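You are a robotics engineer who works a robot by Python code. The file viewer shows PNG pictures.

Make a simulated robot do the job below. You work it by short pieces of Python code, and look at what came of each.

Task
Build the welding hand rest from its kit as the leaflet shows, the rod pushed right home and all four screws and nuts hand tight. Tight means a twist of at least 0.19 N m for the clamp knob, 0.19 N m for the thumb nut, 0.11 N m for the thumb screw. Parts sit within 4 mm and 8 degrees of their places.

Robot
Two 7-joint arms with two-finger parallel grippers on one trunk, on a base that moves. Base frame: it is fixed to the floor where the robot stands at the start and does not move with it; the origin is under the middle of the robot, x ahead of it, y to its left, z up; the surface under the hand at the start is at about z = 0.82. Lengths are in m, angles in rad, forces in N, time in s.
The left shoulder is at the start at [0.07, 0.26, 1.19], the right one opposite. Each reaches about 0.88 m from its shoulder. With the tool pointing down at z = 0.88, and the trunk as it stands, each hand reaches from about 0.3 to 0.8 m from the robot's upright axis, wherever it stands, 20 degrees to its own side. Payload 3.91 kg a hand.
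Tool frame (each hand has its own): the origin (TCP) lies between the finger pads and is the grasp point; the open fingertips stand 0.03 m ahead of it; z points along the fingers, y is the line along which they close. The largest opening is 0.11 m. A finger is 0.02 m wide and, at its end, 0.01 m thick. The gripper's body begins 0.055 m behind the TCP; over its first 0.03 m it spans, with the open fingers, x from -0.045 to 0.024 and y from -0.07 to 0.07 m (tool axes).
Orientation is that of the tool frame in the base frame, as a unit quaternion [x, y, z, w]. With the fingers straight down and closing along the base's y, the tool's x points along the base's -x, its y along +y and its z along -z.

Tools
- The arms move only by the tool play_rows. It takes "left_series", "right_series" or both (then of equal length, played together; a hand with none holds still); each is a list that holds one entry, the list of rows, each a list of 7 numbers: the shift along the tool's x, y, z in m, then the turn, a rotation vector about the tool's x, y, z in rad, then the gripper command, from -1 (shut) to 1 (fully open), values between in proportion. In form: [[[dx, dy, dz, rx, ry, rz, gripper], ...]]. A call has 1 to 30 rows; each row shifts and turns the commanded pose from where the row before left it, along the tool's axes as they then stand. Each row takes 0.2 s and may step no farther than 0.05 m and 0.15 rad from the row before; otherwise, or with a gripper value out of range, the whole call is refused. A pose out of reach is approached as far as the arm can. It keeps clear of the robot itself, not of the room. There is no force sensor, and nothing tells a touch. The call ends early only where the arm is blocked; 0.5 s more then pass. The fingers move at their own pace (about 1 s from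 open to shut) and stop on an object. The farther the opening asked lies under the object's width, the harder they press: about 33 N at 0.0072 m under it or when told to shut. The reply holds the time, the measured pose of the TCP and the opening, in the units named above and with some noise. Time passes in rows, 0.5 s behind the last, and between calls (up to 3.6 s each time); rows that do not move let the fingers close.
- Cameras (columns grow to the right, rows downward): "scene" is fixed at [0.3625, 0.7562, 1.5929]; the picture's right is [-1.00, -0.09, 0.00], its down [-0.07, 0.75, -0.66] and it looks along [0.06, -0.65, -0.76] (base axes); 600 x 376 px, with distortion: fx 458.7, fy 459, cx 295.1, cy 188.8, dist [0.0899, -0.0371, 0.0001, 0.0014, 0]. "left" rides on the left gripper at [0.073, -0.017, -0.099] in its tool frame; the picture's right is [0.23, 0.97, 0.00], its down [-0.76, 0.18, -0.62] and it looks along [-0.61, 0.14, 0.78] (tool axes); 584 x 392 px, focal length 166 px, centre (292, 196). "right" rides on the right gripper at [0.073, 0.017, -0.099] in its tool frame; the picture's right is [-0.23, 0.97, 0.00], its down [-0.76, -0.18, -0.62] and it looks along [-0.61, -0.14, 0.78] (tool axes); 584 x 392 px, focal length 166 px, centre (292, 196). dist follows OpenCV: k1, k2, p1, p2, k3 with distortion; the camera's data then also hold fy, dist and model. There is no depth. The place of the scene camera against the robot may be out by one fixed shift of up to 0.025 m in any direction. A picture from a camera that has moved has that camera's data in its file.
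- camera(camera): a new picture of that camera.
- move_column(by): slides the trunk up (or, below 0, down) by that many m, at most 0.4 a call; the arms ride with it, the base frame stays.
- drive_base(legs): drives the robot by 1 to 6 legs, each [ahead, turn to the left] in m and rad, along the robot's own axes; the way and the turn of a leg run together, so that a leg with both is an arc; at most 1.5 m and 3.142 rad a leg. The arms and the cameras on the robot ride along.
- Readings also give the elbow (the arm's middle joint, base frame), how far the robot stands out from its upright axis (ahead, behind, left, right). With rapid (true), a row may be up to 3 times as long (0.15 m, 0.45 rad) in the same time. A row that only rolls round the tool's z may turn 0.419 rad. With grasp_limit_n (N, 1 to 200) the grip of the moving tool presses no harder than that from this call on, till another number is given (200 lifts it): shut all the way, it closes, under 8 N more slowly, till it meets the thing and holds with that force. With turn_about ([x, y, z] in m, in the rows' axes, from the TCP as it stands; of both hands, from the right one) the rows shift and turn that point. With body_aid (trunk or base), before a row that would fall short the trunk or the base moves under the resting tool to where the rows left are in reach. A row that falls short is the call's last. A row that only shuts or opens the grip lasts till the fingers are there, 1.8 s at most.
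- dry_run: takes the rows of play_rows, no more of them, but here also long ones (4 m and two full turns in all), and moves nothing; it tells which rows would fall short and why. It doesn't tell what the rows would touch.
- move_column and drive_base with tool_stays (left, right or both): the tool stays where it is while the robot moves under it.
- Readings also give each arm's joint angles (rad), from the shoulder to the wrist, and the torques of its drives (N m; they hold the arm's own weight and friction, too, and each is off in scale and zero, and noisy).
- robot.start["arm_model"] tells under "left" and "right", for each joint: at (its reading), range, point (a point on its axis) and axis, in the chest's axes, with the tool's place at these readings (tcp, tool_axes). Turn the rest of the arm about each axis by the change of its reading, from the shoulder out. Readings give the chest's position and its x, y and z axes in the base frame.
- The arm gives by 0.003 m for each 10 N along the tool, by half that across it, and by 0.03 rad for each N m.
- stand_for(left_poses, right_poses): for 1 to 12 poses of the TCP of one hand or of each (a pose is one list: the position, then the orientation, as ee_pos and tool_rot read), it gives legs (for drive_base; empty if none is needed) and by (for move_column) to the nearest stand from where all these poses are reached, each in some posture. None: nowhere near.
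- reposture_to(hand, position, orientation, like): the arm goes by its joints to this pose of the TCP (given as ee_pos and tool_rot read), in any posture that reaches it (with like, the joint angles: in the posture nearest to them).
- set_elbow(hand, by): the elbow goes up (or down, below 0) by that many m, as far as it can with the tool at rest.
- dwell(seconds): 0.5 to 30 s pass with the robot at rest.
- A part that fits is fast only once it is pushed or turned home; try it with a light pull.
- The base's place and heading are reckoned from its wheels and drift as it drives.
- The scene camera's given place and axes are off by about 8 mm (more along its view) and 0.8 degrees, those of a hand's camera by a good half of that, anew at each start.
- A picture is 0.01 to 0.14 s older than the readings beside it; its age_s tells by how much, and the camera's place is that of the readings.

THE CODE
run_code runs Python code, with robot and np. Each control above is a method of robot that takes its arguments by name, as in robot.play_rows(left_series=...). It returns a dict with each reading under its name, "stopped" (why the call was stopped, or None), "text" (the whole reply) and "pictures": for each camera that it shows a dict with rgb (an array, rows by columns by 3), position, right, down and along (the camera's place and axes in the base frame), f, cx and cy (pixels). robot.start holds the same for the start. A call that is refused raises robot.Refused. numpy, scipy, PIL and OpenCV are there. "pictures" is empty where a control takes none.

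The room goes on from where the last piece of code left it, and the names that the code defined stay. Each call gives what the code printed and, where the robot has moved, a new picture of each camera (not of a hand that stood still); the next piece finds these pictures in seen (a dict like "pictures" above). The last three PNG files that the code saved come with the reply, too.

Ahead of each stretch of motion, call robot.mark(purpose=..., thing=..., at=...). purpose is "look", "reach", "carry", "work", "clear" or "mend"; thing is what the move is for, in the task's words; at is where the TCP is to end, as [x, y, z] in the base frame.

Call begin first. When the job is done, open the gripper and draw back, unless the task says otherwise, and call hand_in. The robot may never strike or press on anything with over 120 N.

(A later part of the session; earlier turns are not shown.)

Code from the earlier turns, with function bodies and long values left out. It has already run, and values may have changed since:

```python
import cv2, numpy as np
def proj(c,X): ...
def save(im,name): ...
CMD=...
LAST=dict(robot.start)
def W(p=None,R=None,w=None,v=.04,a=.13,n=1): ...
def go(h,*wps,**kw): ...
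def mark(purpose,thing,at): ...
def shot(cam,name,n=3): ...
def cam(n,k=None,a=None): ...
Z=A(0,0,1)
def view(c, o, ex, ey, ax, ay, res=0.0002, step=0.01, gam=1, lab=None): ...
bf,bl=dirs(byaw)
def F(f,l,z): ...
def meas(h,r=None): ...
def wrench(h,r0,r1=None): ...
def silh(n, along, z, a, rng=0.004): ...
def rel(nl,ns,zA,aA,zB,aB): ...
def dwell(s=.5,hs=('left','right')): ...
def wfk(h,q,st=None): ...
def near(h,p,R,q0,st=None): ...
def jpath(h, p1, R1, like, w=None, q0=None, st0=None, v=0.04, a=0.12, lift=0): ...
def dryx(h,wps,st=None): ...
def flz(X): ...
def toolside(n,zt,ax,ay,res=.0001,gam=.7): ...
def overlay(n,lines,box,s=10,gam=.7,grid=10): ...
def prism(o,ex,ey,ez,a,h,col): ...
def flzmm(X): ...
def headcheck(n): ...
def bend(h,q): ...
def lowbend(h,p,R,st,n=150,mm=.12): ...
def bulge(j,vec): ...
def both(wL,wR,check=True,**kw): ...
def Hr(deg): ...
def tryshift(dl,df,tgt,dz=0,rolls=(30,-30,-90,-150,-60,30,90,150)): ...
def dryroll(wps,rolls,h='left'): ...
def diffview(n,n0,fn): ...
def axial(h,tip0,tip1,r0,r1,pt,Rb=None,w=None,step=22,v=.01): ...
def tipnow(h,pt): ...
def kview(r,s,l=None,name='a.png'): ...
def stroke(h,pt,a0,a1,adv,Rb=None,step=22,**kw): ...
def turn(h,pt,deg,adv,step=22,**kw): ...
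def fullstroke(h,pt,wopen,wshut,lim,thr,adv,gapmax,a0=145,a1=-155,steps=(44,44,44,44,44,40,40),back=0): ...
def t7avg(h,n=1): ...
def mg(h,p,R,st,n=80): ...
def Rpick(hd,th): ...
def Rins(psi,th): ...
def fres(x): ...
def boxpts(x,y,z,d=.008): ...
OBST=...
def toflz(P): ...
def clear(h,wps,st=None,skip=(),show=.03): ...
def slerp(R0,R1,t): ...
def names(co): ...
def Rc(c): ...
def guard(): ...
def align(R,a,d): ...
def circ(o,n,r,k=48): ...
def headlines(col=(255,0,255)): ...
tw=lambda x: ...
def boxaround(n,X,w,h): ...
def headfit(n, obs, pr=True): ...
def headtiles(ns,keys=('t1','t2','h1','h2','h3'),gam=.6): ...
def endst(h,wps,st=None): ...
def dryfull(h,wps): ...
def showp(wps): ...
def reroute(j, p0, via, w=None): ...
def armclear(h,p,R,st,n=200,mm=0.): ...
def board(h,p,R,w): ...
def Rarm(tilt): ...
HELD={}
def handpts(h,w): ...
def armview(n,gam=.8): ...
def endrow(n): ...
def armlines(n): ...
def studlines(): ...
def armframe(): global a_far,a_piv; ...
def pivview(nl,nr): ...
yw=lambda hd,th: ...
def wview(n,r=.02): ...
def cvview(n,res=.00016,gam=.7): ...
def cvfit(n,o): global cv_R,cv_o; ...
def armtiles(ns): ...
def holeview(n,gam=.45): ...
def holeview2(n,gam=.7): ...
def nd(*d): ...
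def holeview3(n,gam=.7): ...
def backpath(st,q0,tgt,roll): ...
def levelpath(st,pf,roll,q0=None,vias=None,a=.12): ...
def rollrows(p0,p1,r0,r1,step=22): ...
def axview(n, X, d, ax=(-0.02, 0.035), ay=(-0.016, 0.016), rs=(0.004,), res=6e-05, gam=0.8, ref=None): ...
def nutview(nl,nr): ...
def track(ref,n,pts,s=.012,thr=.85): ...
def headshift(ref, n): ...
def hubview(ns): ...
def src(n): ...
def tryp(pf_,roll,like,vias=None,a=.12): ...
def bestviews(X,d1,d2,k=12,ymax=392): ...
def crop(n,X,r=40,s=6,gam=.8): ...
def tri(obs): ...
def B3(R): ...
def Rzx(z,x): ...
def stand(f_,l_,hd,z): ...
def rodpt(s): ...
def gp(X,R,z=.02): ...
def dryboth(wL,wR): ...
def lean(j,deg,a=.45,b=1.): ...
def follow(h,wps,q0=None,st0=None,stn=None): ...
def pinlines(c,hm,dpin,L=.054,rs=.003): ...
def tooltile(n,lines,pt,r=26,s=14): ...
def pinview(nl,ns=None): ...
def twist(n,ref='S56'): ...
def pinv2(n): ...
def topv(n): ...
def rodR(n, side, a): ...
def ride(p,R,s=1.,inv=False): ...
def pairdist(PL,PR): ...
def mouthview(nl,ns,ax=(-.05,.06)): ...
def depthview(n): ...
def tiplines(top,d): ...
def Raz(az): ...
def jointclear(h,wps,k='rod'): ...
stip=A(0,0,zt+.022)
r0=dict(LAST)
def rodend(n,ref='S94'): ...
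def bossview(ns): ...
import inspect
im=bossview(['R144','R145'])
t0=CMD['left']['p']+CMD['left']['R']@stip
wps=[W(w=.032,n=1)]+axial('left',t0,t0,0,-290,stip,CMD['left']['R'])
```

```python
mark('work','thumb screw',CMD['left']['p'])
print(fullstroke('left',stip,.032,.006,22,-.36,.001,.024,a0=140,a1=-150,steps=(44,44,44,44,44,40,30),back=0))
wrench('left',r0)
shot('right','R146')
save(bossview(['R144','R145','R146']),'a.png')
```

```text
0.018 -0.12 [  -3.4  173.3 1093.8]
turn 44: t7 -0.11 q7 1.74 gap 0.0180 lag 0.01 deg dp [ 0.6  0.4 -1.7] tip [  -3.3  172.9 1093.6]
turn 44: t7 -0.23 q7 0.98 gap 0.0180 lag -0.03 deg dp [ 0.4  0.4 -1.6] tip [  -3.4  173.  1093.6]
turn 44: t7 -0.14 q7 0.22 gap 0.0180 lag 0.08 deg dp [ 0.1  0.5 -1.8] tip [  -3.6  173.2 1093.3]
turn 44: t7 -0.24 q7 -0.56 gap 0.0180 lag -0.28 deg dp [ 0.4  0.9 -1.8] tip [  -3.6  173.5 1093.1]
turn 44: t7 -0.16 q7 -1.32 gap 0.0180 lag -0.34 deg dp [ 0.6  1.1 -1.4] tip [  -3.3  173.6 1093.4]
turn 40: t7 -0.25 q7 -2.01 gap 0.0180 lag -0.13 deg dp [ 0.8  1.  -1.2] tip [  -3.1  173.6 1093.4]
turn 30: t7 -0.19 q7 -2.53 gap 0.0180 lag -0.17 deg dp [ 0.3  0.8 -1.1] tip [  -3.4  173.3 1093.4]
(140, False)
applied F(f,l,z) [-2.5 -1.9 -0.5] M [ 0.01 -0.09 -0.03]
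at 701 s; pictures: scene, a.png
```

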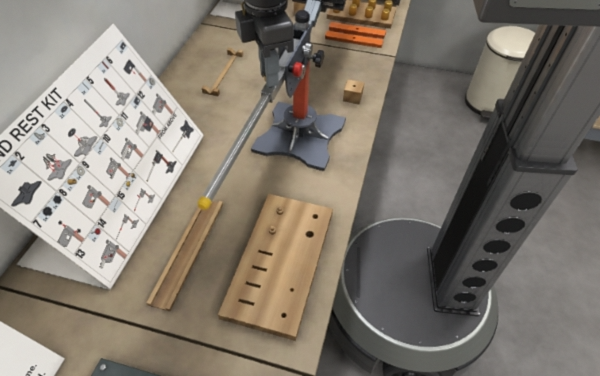

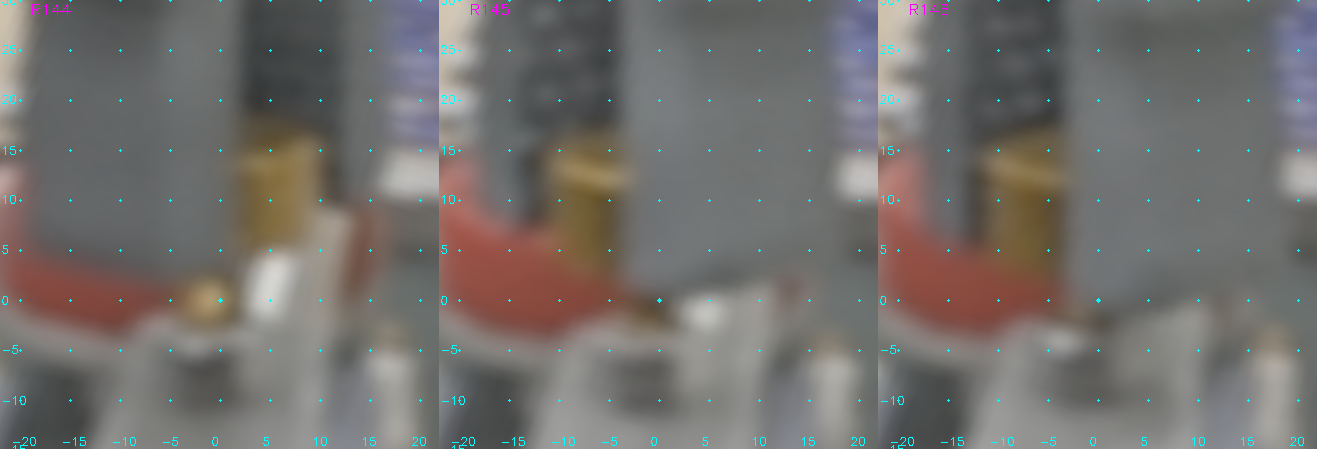

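```python
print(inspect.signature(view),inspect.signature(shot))
shot('right','R147',6);shot('left','L219',4);shot('scene','S100',4)
def prof(n,fr):
    c=cam(n)
    zs=np.arange(-.006,.024,.0002)
    out=[]
    for z in zs:
        pts=[F(-.003+f,.172,1.103+z) for f in np.linspace(fr[0],fr[1],9)]
        out.append(pts)
    return zs,np.array(out)
print([k for k in cam('R147').keys()])
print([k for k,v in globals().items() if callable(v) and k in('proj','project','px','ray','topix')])
save(np.hstack([view(n,F(-.003,.172,1.103),bf,Z,(-.018,.012),(-.012,.024),.00006,.005,.7) for n in('R145','R146','R147')]),'a.png')
```

```text
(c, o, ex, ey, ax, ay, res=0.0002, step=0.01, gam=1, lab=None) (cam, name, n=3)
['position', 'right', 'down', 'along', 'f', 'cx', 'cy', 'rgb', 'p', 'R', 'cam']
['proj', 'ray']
at 701 s; pictures: a.png
```

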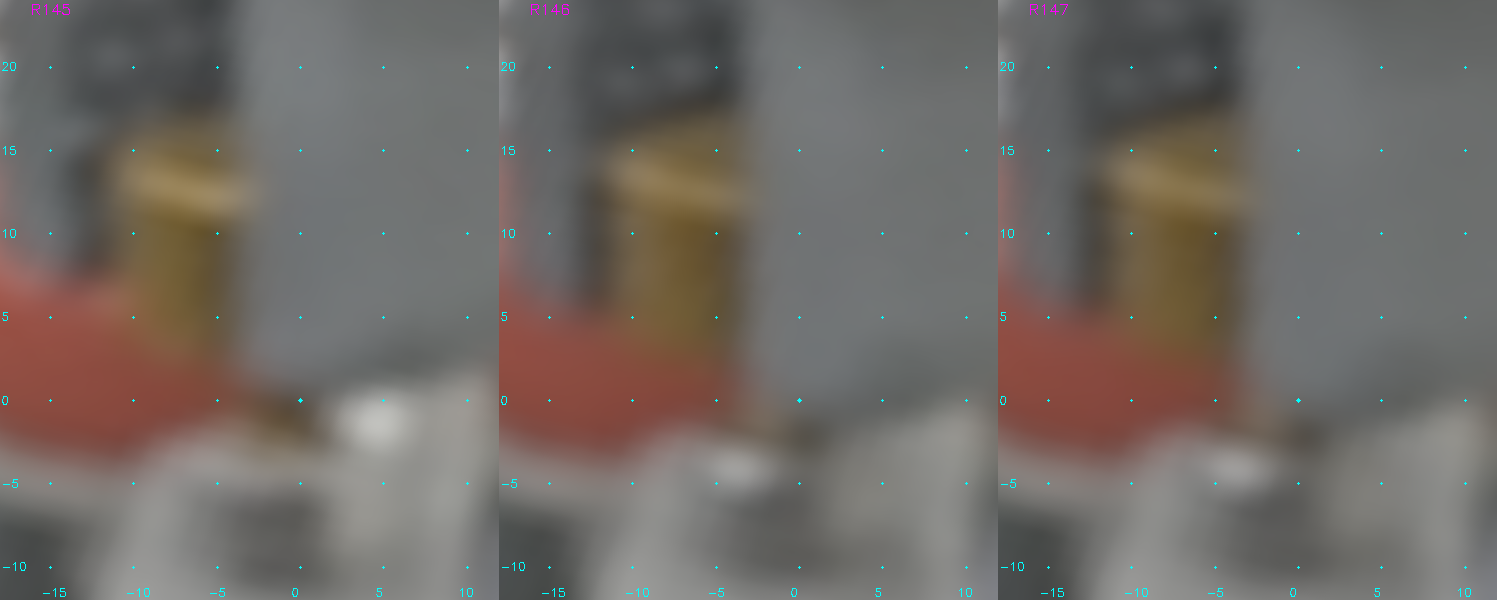

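```python
import cv2
from PIL import Image
def ycen(n):
    a=cam(n)['rgb'].astype(float)[192:217,192:217]
    w=np.clip((a[...,0]+a[...,1])/2-a[...,2]-70,0,None)
    yy,xx=np.mgrid[192:217,192:217]
    return np.round([(w*xx).sum()/w.sum(),(w*yy).sum()/w.sum()],2)
for n in('S96','S97','S98','S99','S100'): print(n,ycen(n))
c=cam('S100');print(proj(c,F(0,.437,1.075)),proj(c,F(0,.437,1.076)),proj(c,F(0.001,.437,1.075)))
def big(n,x0,y0,x1,y1,k):
    a=cam(n)['rgb'][y0:y1,x0:x1].astype(np.float32)
    a=cv2.resize(a,None,fx=k,fy=k,interpolation=cv2.INTER_CUBIC)
    return (np.clip(a/255,0,1)**.7*255).astype(np.uint8)
save(np.hstack([big(n,250,135,330,215,8) for n in('L218','L219')]),'a.png')
X=proj(cam('R147'),F(-.003,.172,1.103));print(X)
x,y=int(np.ravel(X)[0]),int(np.ravel(X)[1])
save(np.hstack([big(n,x-25,y-25,x+25,y+25,10) for n in('R144','R145','R147')]),'b.png')
```

```text
S96 [204.97 202.69]
S97 [205.35 202.68]
S98 [204.5  202.71]
S99 [203.78 203.11]
S100 [204.06 202.71]
[203.2771 206.7785] [203.1761 206.3495] [202.6358 206.5921]
[268.9407  43.243 ]
at 701 s; pictures: a.png, b.png
```

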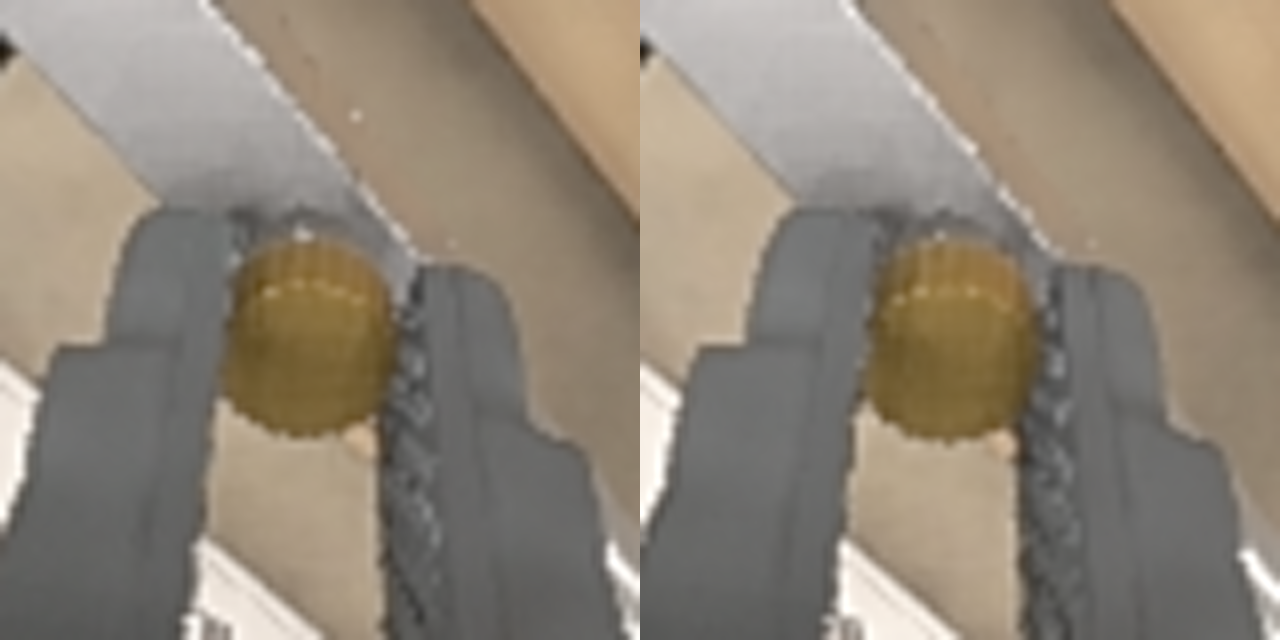

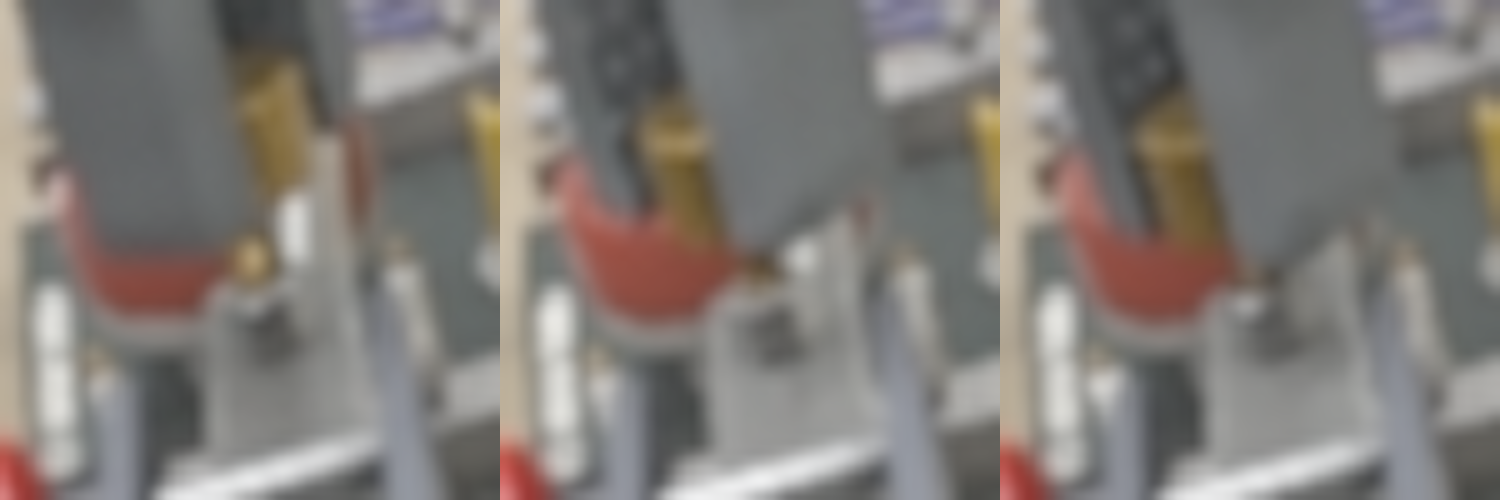

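```python
print(fullstroke('left',stip,.032,.006,22,-.36,.0012,.024,a0=140,a1=-150,steps=(44,44,44,44,44,40,30),back=-.0007))
wrench('left',r0)
shot('right','R148',5);shot('left','L220',4);shot('scene','S101',4);print(ycen('S101'))
save(np.hstack([view(n,F(-.003,.172,1.103),bf,Z,(-.018,.012),(-.012,.024),.00006,.005,.7) for n in('R145','R147','R148')]),'a.png')
```

```text
0.0184 -0.23 [  -3.5  172.7 1092.8]
turn 44: t7 -0.14 q7 1.74 gap 0.0184 lag 0.17 deg dp [-0.  -0.  -2.3] tip [  -3.8  172.4 1092.7]
turn 44: t7 -0.15 q7 0.98 gap 0.0184 lag -0.03 deg dp [ 0.  -0.2 -1.6] tip [  -3.9  172.3 1093.3]
turn 44: t7 -0.18 q7 0.21 gap 0.0184 lag -0.15 deg dp [-0.2  0.1 -1.7] tip [  -4.   172.7 1093. ]
turn 44: t7 -0.23 q7 -0.55 gap 0.0184 lag -0.06 deg dp [ 0.1  0.3 -1.6] tip [  -3.8  172.9 1092.9]
turn 44: t7 -0.20 q7 -1.32 gap 0.0184 lag 0.07 deg dp [ 0.2  0.4 -1.5] tip [  -3.6  173.2 1092.8]
turn 40: t7 -0.21 q7 -2.01 gap 0.0184 lag -0.14 deg dp [ 0.1  0.4 -1.4] tip [  -3.6  172.9 1092.8]
turn 30: t7 -0.15 q7 -2.53 gap 0.0184 lag -0.28 deg dp [ 0.1  0.3 -1.6] tip [  -3.7  172.8 1092.5]
(140, False)
applied F(f,l,z) [-2.  -2.9 -1.9] M [0.03 0.07 0.01]
[204.61 202.99]
at 713 s; pictures: scene, a.png
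```

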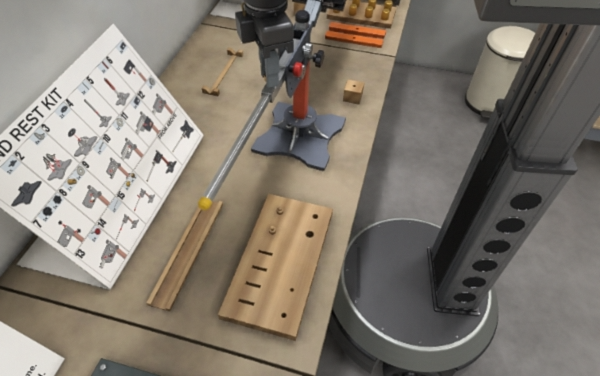

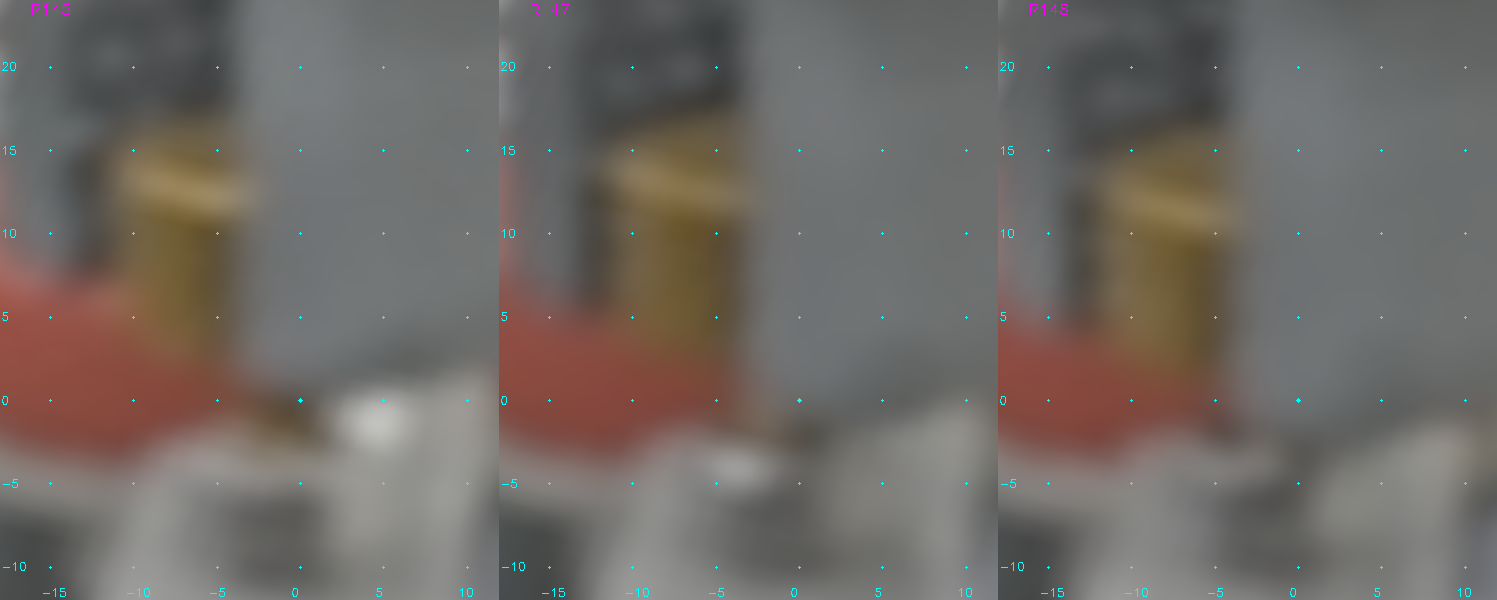

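```python
print(fullstroke('left',stip,.032,.006,24,-.36,.0012,.024,a0=140,a1=-150,steps=(44,44,44,44,44,40,30),back=-.0007))
wrench('left',r0)
shot('right','R149',5);shot('left','L221',4);shot('scene','S102',4);print(ycen('S102'))
save(np.hstack([view(n,F(-.003,.172,1.103),bf,Z,(-.018,.012),(-.012,.024),.00006,.005,.7) for n in('R147','R148','R149')]),'a.png')
```

```text
0.0181 -0.18 [  -3.7  172.3 1091.8]
turn 44: t7 -0.18 q7 1.74 gap 0.0181 lag -0.31 deg dp [ 0.3 -0.2 -2.9] tip [  -3.5  172.4 1091.7]
turn 44: t7 -0.08 q7 0.98 gap 0.0181 lag -0.03 deg dp [ 0.5 -0.3 -2.8] tip [  -3.2  172.2 1091.6]
turn 44: t7 -0.17 q7 0.21 gap 0.0181 lag -0.15 deg dp [ 0.6 -0.2 -2.8] tip [  -3.2  172.3 1091.4]
turn 44: t7 -0.16 q7 -0.56 gap 0.0181 lag -0.32 deg dp [ 0.4 -0.4 -2.8] tip [  -3.5  172.1 1091.3]
turn 44: t7 -0.21 q7 -1.31 gap 0.0181 lag -0.18 deg dp [-0.2  0.6 -4. ] tip [  -4.   173.2 1089.9]
turn 40: t7 -0.18 q7 -2.01 gap 0.0181 lag -0.14 deg dp [-0.4  0.8 -4.3] tip [  -4.1  173.3 1089.4]
turn 30: t7 -0.09 q7 -2.53 gap 0.0181 lag -0.28 deg dp [-0.2  0.7 -4. ] tip [  -4.   173.3 1089.6]
(140, False)
applied F(f,l,z) [-1.3 -0.9  1.3] M [ 0.12 -0.24  0.07]
[203.18 202.62]
at 725 s; pictures: scene, a.png
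```

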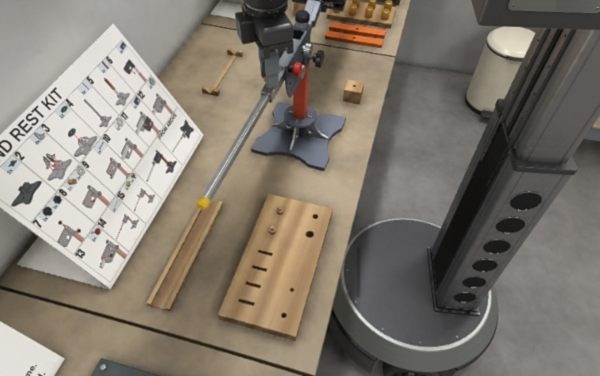

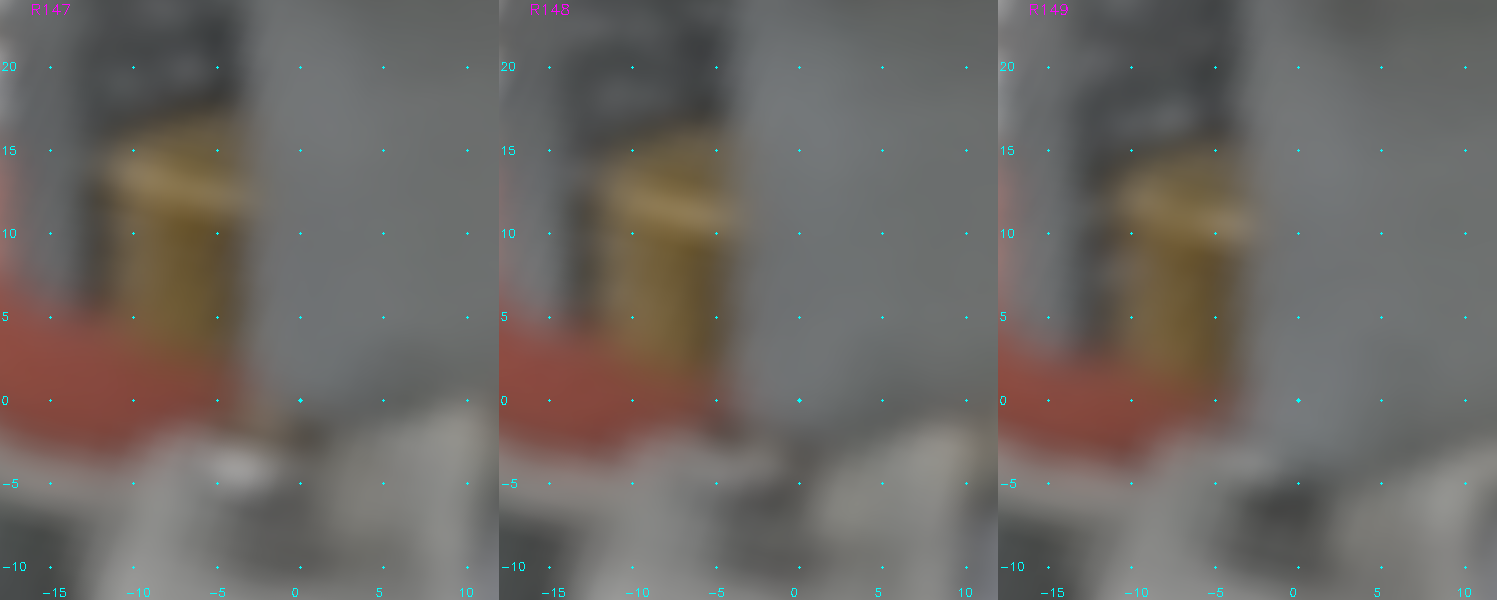

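```python
save(np.hstack([big(n,255,140,320,205,6) for n in('L218','L219','L220','L221')]),'a.png')
print(flzmm(CMD['left']['p']),flzmm(meas('left')[0]),LAST['chest position'])
print(LAST['text'][:1500])
```

```text
[  -3.8  173.6 1137.5] [  -4.   174.2 1133.5] [0.0195, -0.0128, 1.422]
clock: 724.8
left_ee_pos: [0.4461, 0.1304, 1.1335]
left_tool_rot: [-0.222, 0.975, -0.009, -0.005]
left_finger_gap: 0.0181
left_joint angles: [1.881, 0.307, -2.129, 2.119, -1.007, 0.03, -2.532]
left_joint torques: [19.56, -0.5, 5.34, -1.97, 0.68, -0.29, -0.09]
left_elbow: [0.444, 0.3404, 1.5205]
right_ee_pos: [0.3969, -0.08, 1.0905]
right_tool_rot: [0.664, 0.519, 0.425, -0.33]
right_finger_gap: 0.0
right_joint angles: [0.731, 0.864, -1.395, 2.217, -0.288, -0.243, -2.248]
right_joint torques: [13.69, 4.64, 5.94, 4.28, 1.33, 0.56, -0.17]
right_elbow: [0.2756, -0.5374, 1.2257]
left joints allow a turn about the tool's z of: [0.524, -5.585]
trunk travel left (down, up): [-0.933, 0.007]
robot x, y, heading: [0.0227, -0.0113, 0.003]
stands out: [0.489, 0.284, 0.423, 0.599]
chest position: [0.0195, -0.0128, 1.422]
chest axes: [[1.0, 0.0016, 0.0], [-0.0016, 1.0, 0.0003], [0.0, -0.0003, 1.0]]
at 725 s; pictures: a.png
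```

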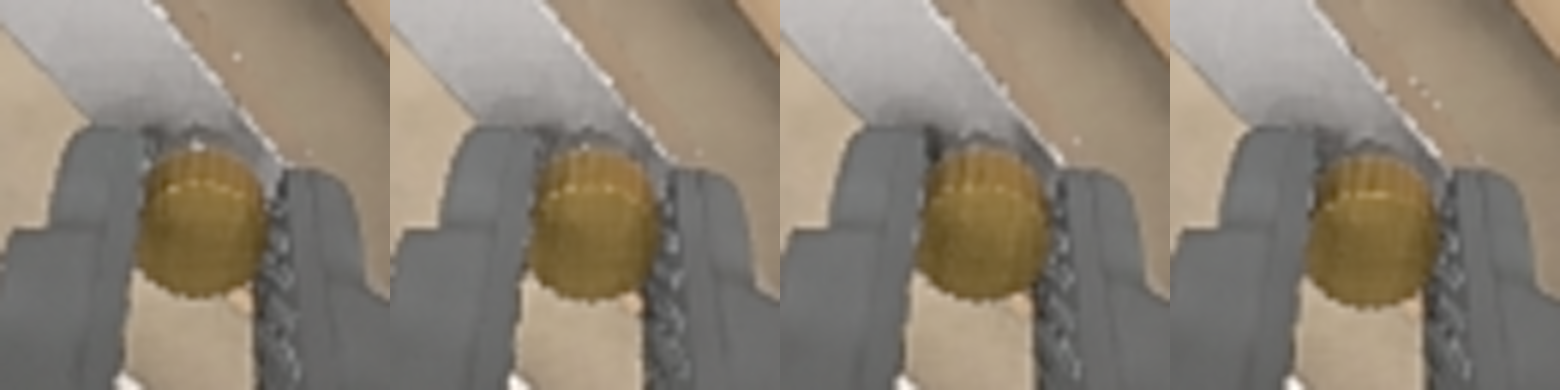

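```python
print(fullstroke('left',stip,.032,.006,24,-.36,.001,.024,a0=140,a1=-150,steps=(44,44,44,44,44,40,30),back=-.002))
wrench('left',r0);print(LAST['chest position'])
shot('right','R150',5);shot('left','L222',4);shot('scene','S103',4);print(ycen('S103'))
save(np.hstack([view(n,F(-.003,.172,1.103),bf,Z,(-.018,.012),(-.012,.024),.00006,.005,.7) for n in('R148','R149','R150')]),'a.png')
```

```text
0.018 -0.17 [  -4.1  172.5 1090.1]
turn 44: t7 -0.13 q7 1.74 gap 0.0180 lag 0.01 deg dp [-0.2 -0.3 -5.5] tip [  -4.   172.3 1090. ]
turn 44: t7 -0.20 q7 0.96 gap 0.0180 lag -0.29 deg dp [-0.4 -0.2 -5.4] tip [  -4.2  172.2 1089.9]
turn 44: t7 -0.17 q7 0.20 gap 0.0180 lag -0.14 deg dp [ 0.5  0.5 -3.6] tip [  -3.4  173.2 1091.6]
turn 44: t7 -0.22 q7 -0.56 gap 0.0180 lag -0.28 deg dp [ 0.4  0.7 -3.6] tip [  -3.5  173.3 1091.4]
turn 44: t7 -0.17 q7 -1.33 gap 0.0180 lag -0.50 deg dp [ 0.3  0.3 -2.8] tip [  -3.7  173.  1092.1]
turn 40: t7 -0.18 q7 -2.02 gap 0.0180 lag -0.08 deg dp [ 0.1  0.4 -2.9] tip [  -3.8  173.  1091.8]
turn 30: t7 -0.24 q7 -2.53 gap 0.0180 lag 0.09 deg dp [-0.2  0.6 -2.5] tip [  -4.1  173.  1092.1]
(140, False)
applied F(f,l,z) [-3.3  1.7  3.6] M [ 0.02 -0.28 -0.08]
[0.0188, -0.0122, 1.4306]
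[203.64 201.46]
at 738 s; pictures: scene, a.png
```

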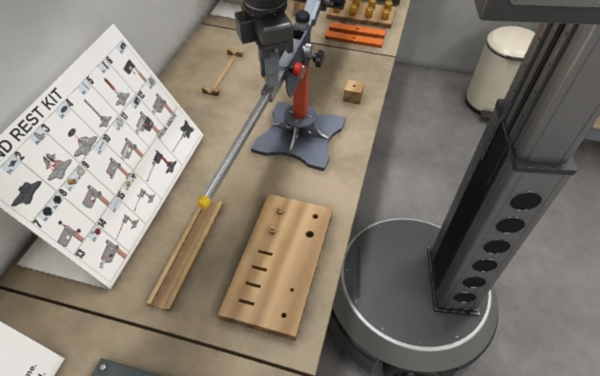

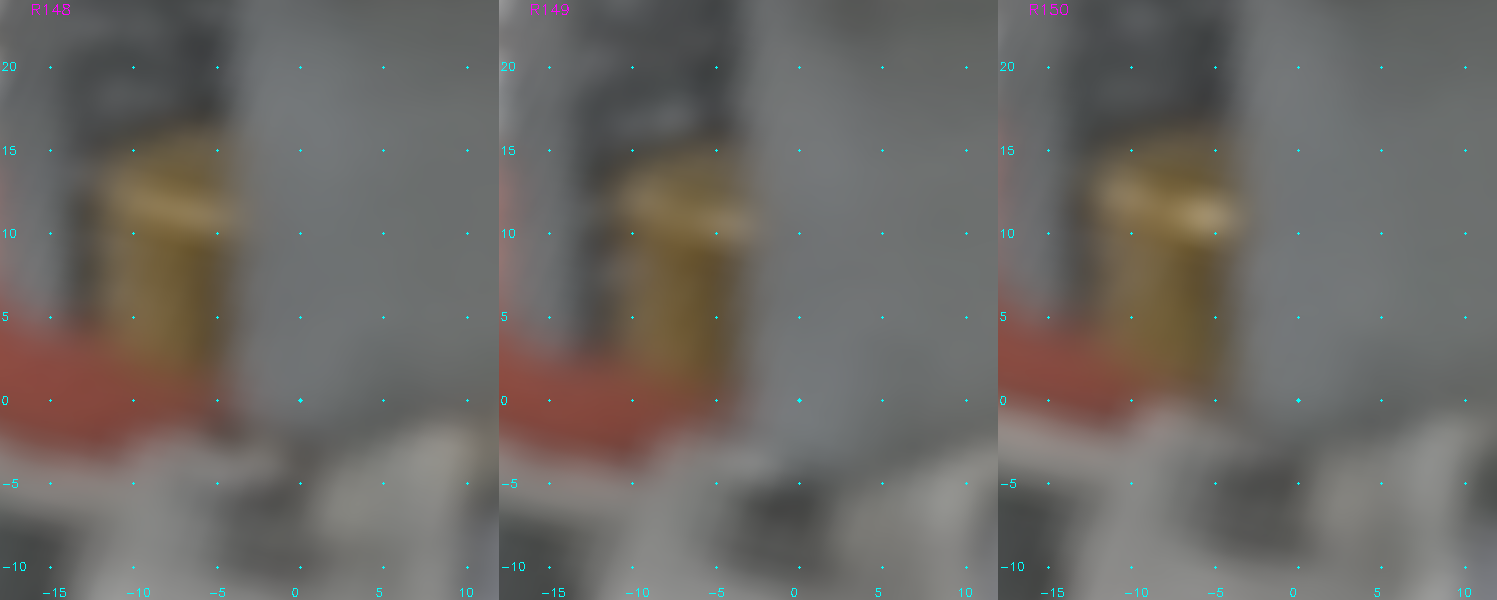

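```python
print(fullstroke('left',stip,.032,.006,24,-.36,.001,.024,a0=140,a1=-150,steps=(44,44,44,44,44,40,30),back=.0003))
wrench('left',r0);print(LAST['chest position'])
shot('right','R151',5);shot('left','L223',4);shot('scene','S104',4);print(ycen('S104'))
save(np.hstack([view(n,F(-.003,.172,1.103),bf,Z,(-.018,.012),(-.012,.024),.00006,.005,.7) for n in('R149','R150','R151')]),'a.png')
```

```text
0.0183 -0.11 [  -3.1  174.1 1089.7]
turn 44: t7 -0.32 q7 1.73 gap 0.0182 lag 0.18 deg dp [ 0.8  2.1 -4.7] tip [  -3.1  174.5 1089.5]
turn 44: t7 -0.33 q7 0.96 gap 0.0184 lag -0.03 deg dp [ 1.2  2.2 -4.6] tip [  -2.5  174.7 1089.4]
turn 44: t7 -0.36 q7 0.20 gap 0.0183 lag 0.20 deg dp [ 0.7  1.8 -4.6] tip [  -3.1  174.2 1089.3]
turn 44: t7 -0.28 q7 -0.56 gap 0.0186 lag 0.04 deg dp [ 0.1  0.6 -6.2] tip [  -3.7  173.1 1087.6]
turn 44: t7 -0.17 q7 -1.33 gap 0.0182 lag -0.34 deg dp [-0.6 -0.5 -3.9] tip [  -4.6  172.  1089.7]
turn 40: t7 -0.25 q7 -2.02 gap 0.0180 lag 0.02 deg dp [-0.3 -0.4 -3.9] tip [  -4.3  172.1 1089.6]
turn 30: t7 -0.33 q7 -2.54 gap 0.0185 lag 0.31 deg dp [-0.7 -0.4 -3.9] tip [  -4.5  172.  1089.6]
(140, False)
applied F(f,l,z) [-2.4  1.2  0.4] M [-0.04 -0.21 -0.16]
[0.0179, -0.0125, 1.4305]
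[203.64 202.78]
at 757 s; pictures: scene, left, a.png
```

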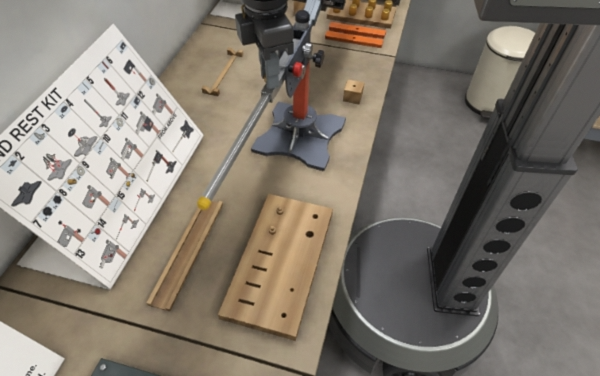

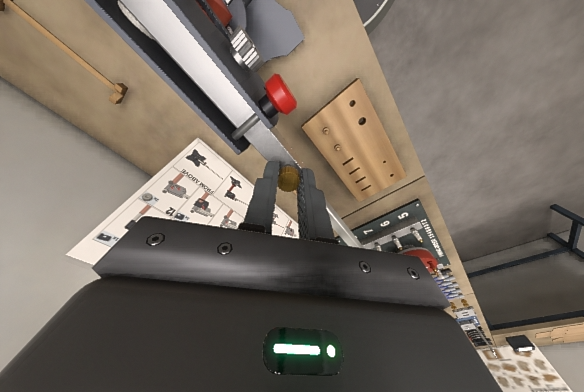

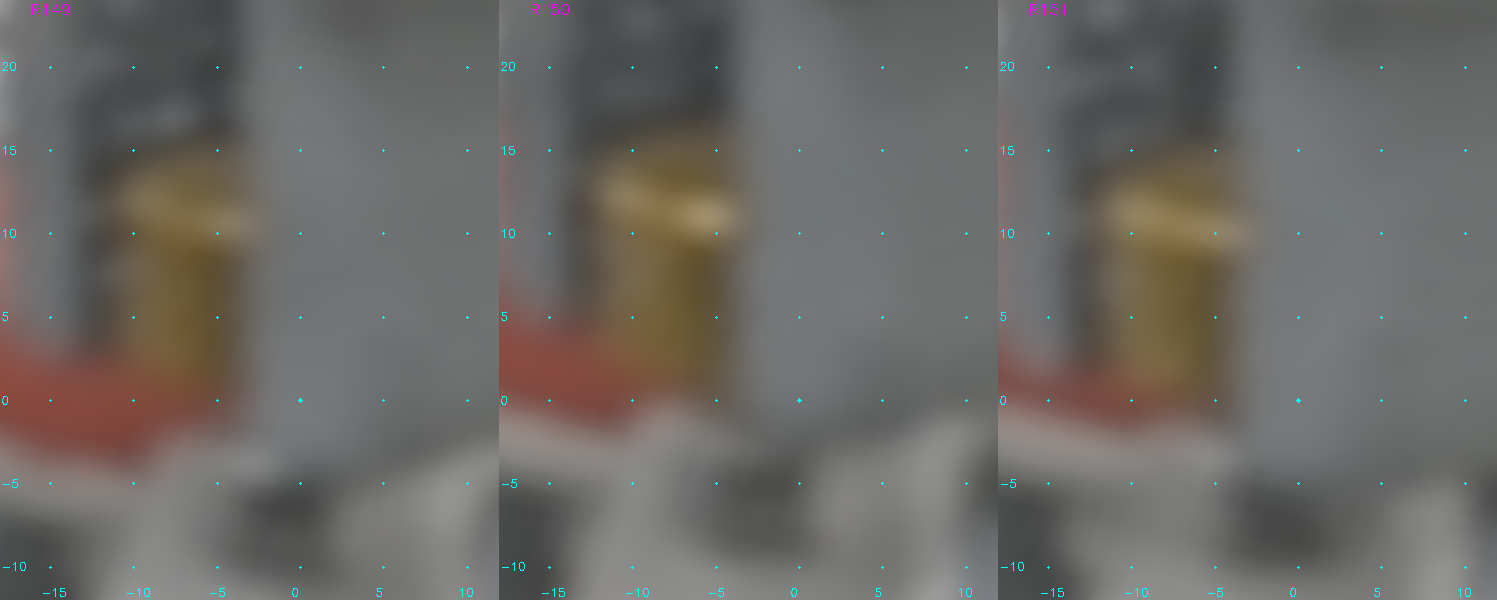

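```python
ts=[]
for i in range(12):
    r=robot.camera(camera='left')
    if 'left_joint torques' in r: ts.append(r['left_joint torques'])
print(len(ts),list(r.keys()))
if ts: print(np.round(np.mean(ts,0),3),np.round(np.std(ts,0),3))
print(flzmm(meas('right')[0]),flzmm(CMD['right']['p']),flzmm(meas('left')[0]))
save(np.hstack([big(n,255,140,320,205,6) for n in('L220','L221','L222','L223')]),'a.png')
```

```text
0 ['stopped', 'text', 'taken', 'pictures']
[  -0.5  -42.4 1094.2] [   2.   -42.8 1092. ] [  -4.5  173.2 1133.4]
at 762 s; pictures: a.png
```

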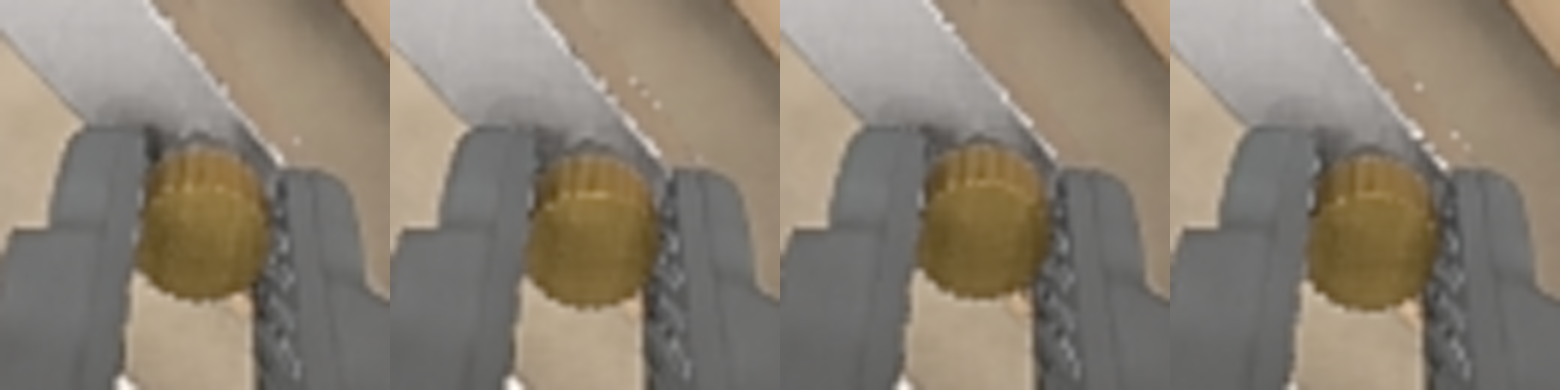

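```python
go('left',W(w=.006,n=2),quiet=True,grasp_limit_n=40)
print(LAST['left_finger_gap'],LAST['left_joint torques'][6])
for d in (6,6,6,5):
    t=turn('left',stip,d,0)
    if t<-.55: break
wrench('left',r0)
```

```text
0.0178 -0.31
turn 6: t7 -0.25 q7 -2.65 gap 0.0181 lag -0.12 deg dp [-0.6 -0.2 -4. ] tip [  -4.6  172.1 1089.4]
turn 6: t7 -0.38 q7 -2.75 gap 0.0179 lag -0.03 deg dp [-1.  -0.1 -3.7] tip [  -5.   172.1 1089.8]
turn 6: t7 -0.24 q7 -2.86 gap 0.0180 lag -0.13 deg dp [-0.9 -0.3 -3.8] tip [  -5.   171.9 1089.7]
turn 5: t7 -0.42 q7 -2.94 gap 0.0179 lag 0.28 deg dp [-0.5 -0.2 -3.9] tip [  -4.4  172.1 1089.6]
applied F(f,l,z) [-1.8  2.3  0.7] M [-0.21  0.01 -0.25]
at 767 s; pictures: scene, left
```

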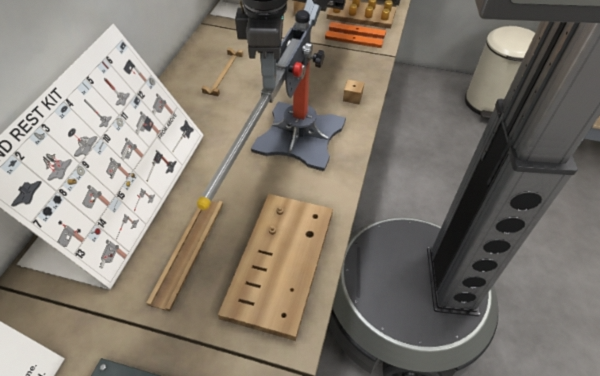

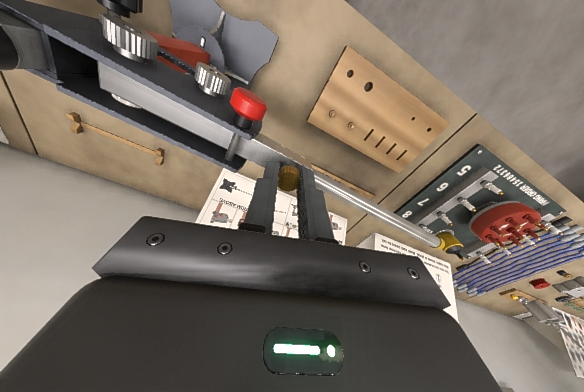

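```python
ts=[];gs=[]
for i in range(10):
    r=robot.dwell(seconds=.5);ts.append(r['left_joint torques']);gs.append(r['left_finger_gap'])
ts=np.array(ts);print(ts[:,6],ts[:,6].mean(),ts[:,6].std(),np.round(gs,4))
print(np.round(ts.mean(0),2),r0['left_joint torques'])
```

```text
[-0.39 -0.25 -0.4  -0.34 -0.23 -0.41 -0.18 -0.31 -0.27 -0.32] -0.30999999999999994 0.07348469228349534 [0.0179 0.0179 0.0179 0.0179 0.0179 0.0179 0.0179 0.0179 0.0179 0.0179]
[19.32  0.39  4.27 -2.07  0.08 -0.06 -0.31] [18.68, 0.21, 5.54, -2.71, 0.43, -0.26, -0.16]
at 779 s; pictures: scene
```

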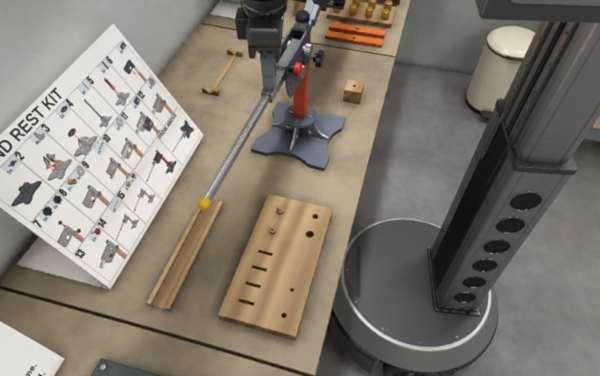

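```python
def avg7(n):
    T=np.array([robot.dwell(seconds=.5)['left_joint torques'][6] for i in range(n)]);return T
t_a=np.r_[ts[:,6],avg7(10)]
mark('clear','thumb screw',CMD['left']['p'])
go('left',W(w=.034,n=1),quiet=True)
t_b=np.r_[LAST['left_joint torques'][6],avg7(15)]
print('held %.3f+-%.3f  free %.3f+-%.3f  net %.3f'%(t_a.mean(),t_a.std()/len(t_a)**.5,t_b.mean(),t_b.std()/len(t_b)**.5,t_b.mean()-t_a.mean()))
print(t_a,t_b,LAST['left_finger_gap'])
shot('right','R152',5);shot('left','L224',4);shot('scene','S105',4);print(ycen('S105'))
save(np.hstack([view(n,F(-.003,.172,1.103),bf,Z,(-.022,.018),(-.012,.024),.00006,.005,.7) for n in('R151','R152')]),'a.png')
```

```text
held -0.283+-0.015  free -0.169+-0.011  net 0.113
[-0.39 -0.25 -0.4  -0.34 -0.23 -0.41 -0.18 -0.31 -0.27 -0.32 -0.26 -0.31 -0.19 -0.25 -0.31 -0.24 -0.29 -0.25 -0.19 -0.26] [-0.16 -0.13 -0.18 -0.15 -0.11 -0.2  -0.11 -0.24 -0.16 -0.18 -0.13 -0.17 -0.12 -0.19 -0.22 -0.26] 0.0339
[204.02 203.06]
at 801 s; pictures: scene, left, a.png
```

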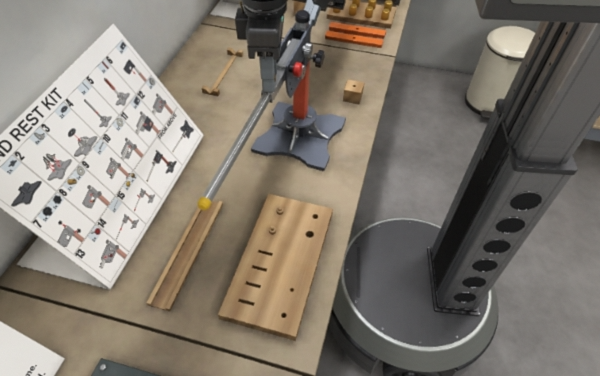

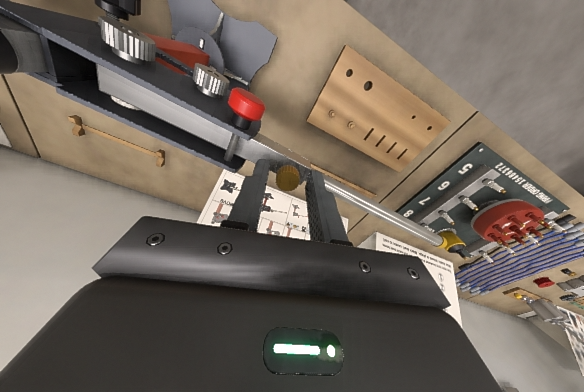

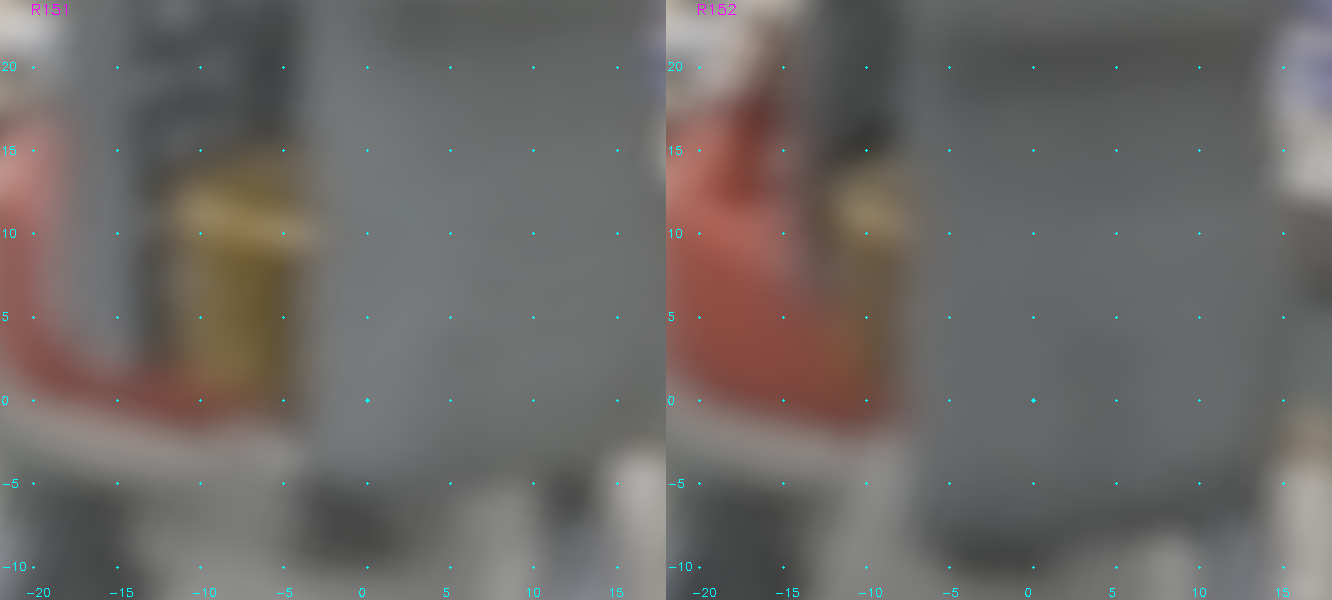

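```python
mark('work','thumb screw',CMD['left']['p'])
stroke('left',stip,0,-88,0,quiet=True)
go('left',W(w=0.0,n=1),quiet=True,grasp_limit_n=60)
print(LAST['left_finger_gap'],LAST['left_joint torques'][6],tipnow('left',stip))
T=[]
for d in (22,22,20):
    t=turn('left',stip,d,0);x=np.r_[t,avg7(3)];T.append(x);print(x,x.mean())
    if x.mean()<-.45: break
print(np.mean(T));wrench('left',r0)
```

```text
0.0177 -0.21 [  -3.9  173.9 1088.4]
turn 22: t7 -0.23 q7 -1.79 gap 0.0178 lag -0.22 deg dp [ 0.1  1.9 -5.1] tip [  -3.7  174.4 1088.3]
[-0.23 -0.13 -0.19 -0.21] -0.19
turn 22: t7 -0.30 q7 -2.17 gap 0.0181 lag -0.16 deg dp [ 0.2  1.5 -5.1] tip [  -3.5  174.1 1088.3]
[-0.3  -0.28 -0.16 -0.15] -0.22250000000000003
turn 20: t7 -0.45 q7 -2.52 gap 0.0182 lag 0.25 deg dp [ 0.9  1.4 -5. ] tip [  -2.9  173.9 1088.4]
[-0.45 -0.31 -0.33 -0.25] -0.335
-0.24916666666666668
applied F(f,l,z) [-2.3  2.1  1.6] M [-0.09  0.05 -0.28]
at 812 s; pictures: scene, left
```

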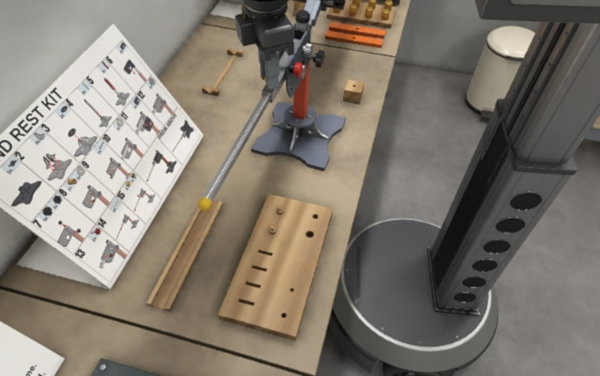

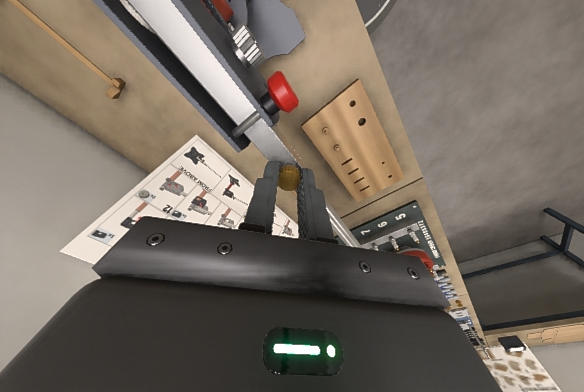

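```python
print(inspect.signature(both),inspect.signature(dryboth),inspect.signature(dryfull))
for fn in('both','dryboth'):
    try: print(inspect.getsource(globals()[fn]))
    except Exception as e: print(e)
pL=CMD['left']['p'];RL=CMD['left']['R'];pR=CMD['right']['p'];RR=CMD['right']['R']
wL=[W(pL+Z*.035,RL,.04,v=.02),W(pL+Z*.11-bf*.04,RL,.08,v=.03)]
wR=[W(pR-bl*.03+Z*.003,RR,.0,v=.016),W(pR-bl*.11+Z*.02-bf*.02,RR,.08,v=.03)]
clear('left',[W(w=.034,n=1)]+wL,show=.03);clear('right',wR,show=.03)
print(dryboth(wL,wR))
```

```text
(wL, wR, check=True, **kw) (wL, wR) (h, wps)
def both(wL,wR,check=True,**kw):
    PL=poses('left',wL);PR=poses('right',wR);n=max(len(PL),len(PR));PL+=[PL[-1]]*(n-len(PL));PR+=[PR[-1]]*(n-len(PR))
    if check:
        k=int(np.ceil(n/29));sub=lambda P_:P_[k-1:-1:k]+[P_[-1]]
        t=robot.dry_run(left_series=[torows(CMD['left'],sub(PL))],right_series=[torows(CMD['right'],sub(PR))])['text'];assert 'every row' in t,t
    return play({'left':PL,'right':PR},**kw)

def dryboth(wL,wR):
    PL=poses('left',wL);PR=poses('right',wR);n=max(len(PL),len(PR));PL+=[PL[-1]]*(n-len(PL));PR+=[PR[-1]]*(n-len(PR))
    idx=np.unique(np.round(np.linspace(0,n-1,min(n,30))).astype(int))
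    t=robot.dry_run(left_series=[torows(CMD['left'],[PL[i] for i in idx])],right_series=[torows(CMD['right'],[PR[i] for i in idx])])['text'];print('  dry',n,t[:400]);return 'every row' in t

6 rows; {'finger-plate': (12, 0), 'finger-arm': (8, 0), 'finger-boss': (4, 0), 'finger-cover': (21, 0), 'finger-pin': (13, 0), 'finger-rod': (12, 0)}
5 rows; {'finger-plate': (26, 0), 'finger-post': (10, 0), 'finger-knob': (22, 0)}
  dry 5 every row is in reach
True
at 812 s; pictures: scene
```

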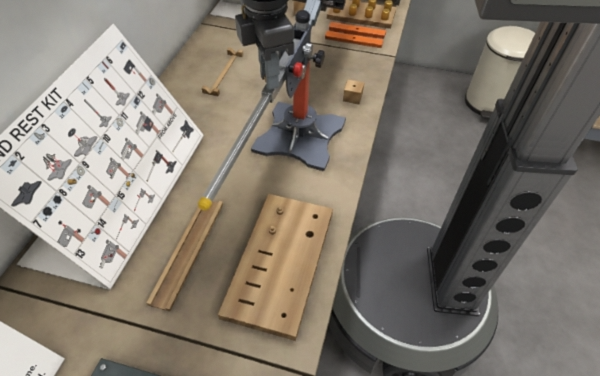

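```python
mark('clear','thumb screw',pL+Z*.11-bf*.04)
go('left',W(w=.036,n=1),quiet=True)
both(wL,wR,check=False)
shot('right','R153',5);shot('left','L225',5);shot('scene','S106',5);print(ycen('S106'))
print(flzmm(meas('left')[0]),flzmm(meas('right')[0]),LAST['left_finger_gap'],LAST['right_finger_gap'])
save(big('S106',150,0,400,230,5),'a.png')
save(big('L225',150,40,450,260,4),'b.png')
save(big('R153',170,20,420,260,4),'c.png')
```

```text
left t=815.1 p [0.4021 0.1398 1.244 ] dp mm [-2.1  0.3 -3.3] dR deg [-0.19 -0.09 -0.22] gap 0.0803 q [ 2.13  0.39 -2.    2.33 -1.05  0.24 -2.35] tq [16.48, -1.16, 5.08, -3.76, 0.55, -0.26, -0.17] ch 1.4253
right t=815.1 p [ 0.3491 -0.1789  1.1111] dp mm [-1.8  4.6 -0.9] dR deg [-0.03 -0.06 -0.03] gap 0.0797 q [ 0.64  1.2  -1.38  2.35 -0.22 -0.05 -2.33] tq [10.25, 9.35, 4.5, 3.79, 1.09, 0.44, -0.1] ch 1.4253
[203.57 202.58]
[ -45.9  173.3 1244. ] [ -20.9 -148.8 1111.1] 0.0803 0.0797
at 815 s; pictures: scene, right, left, a.png, b.png, c.png
```

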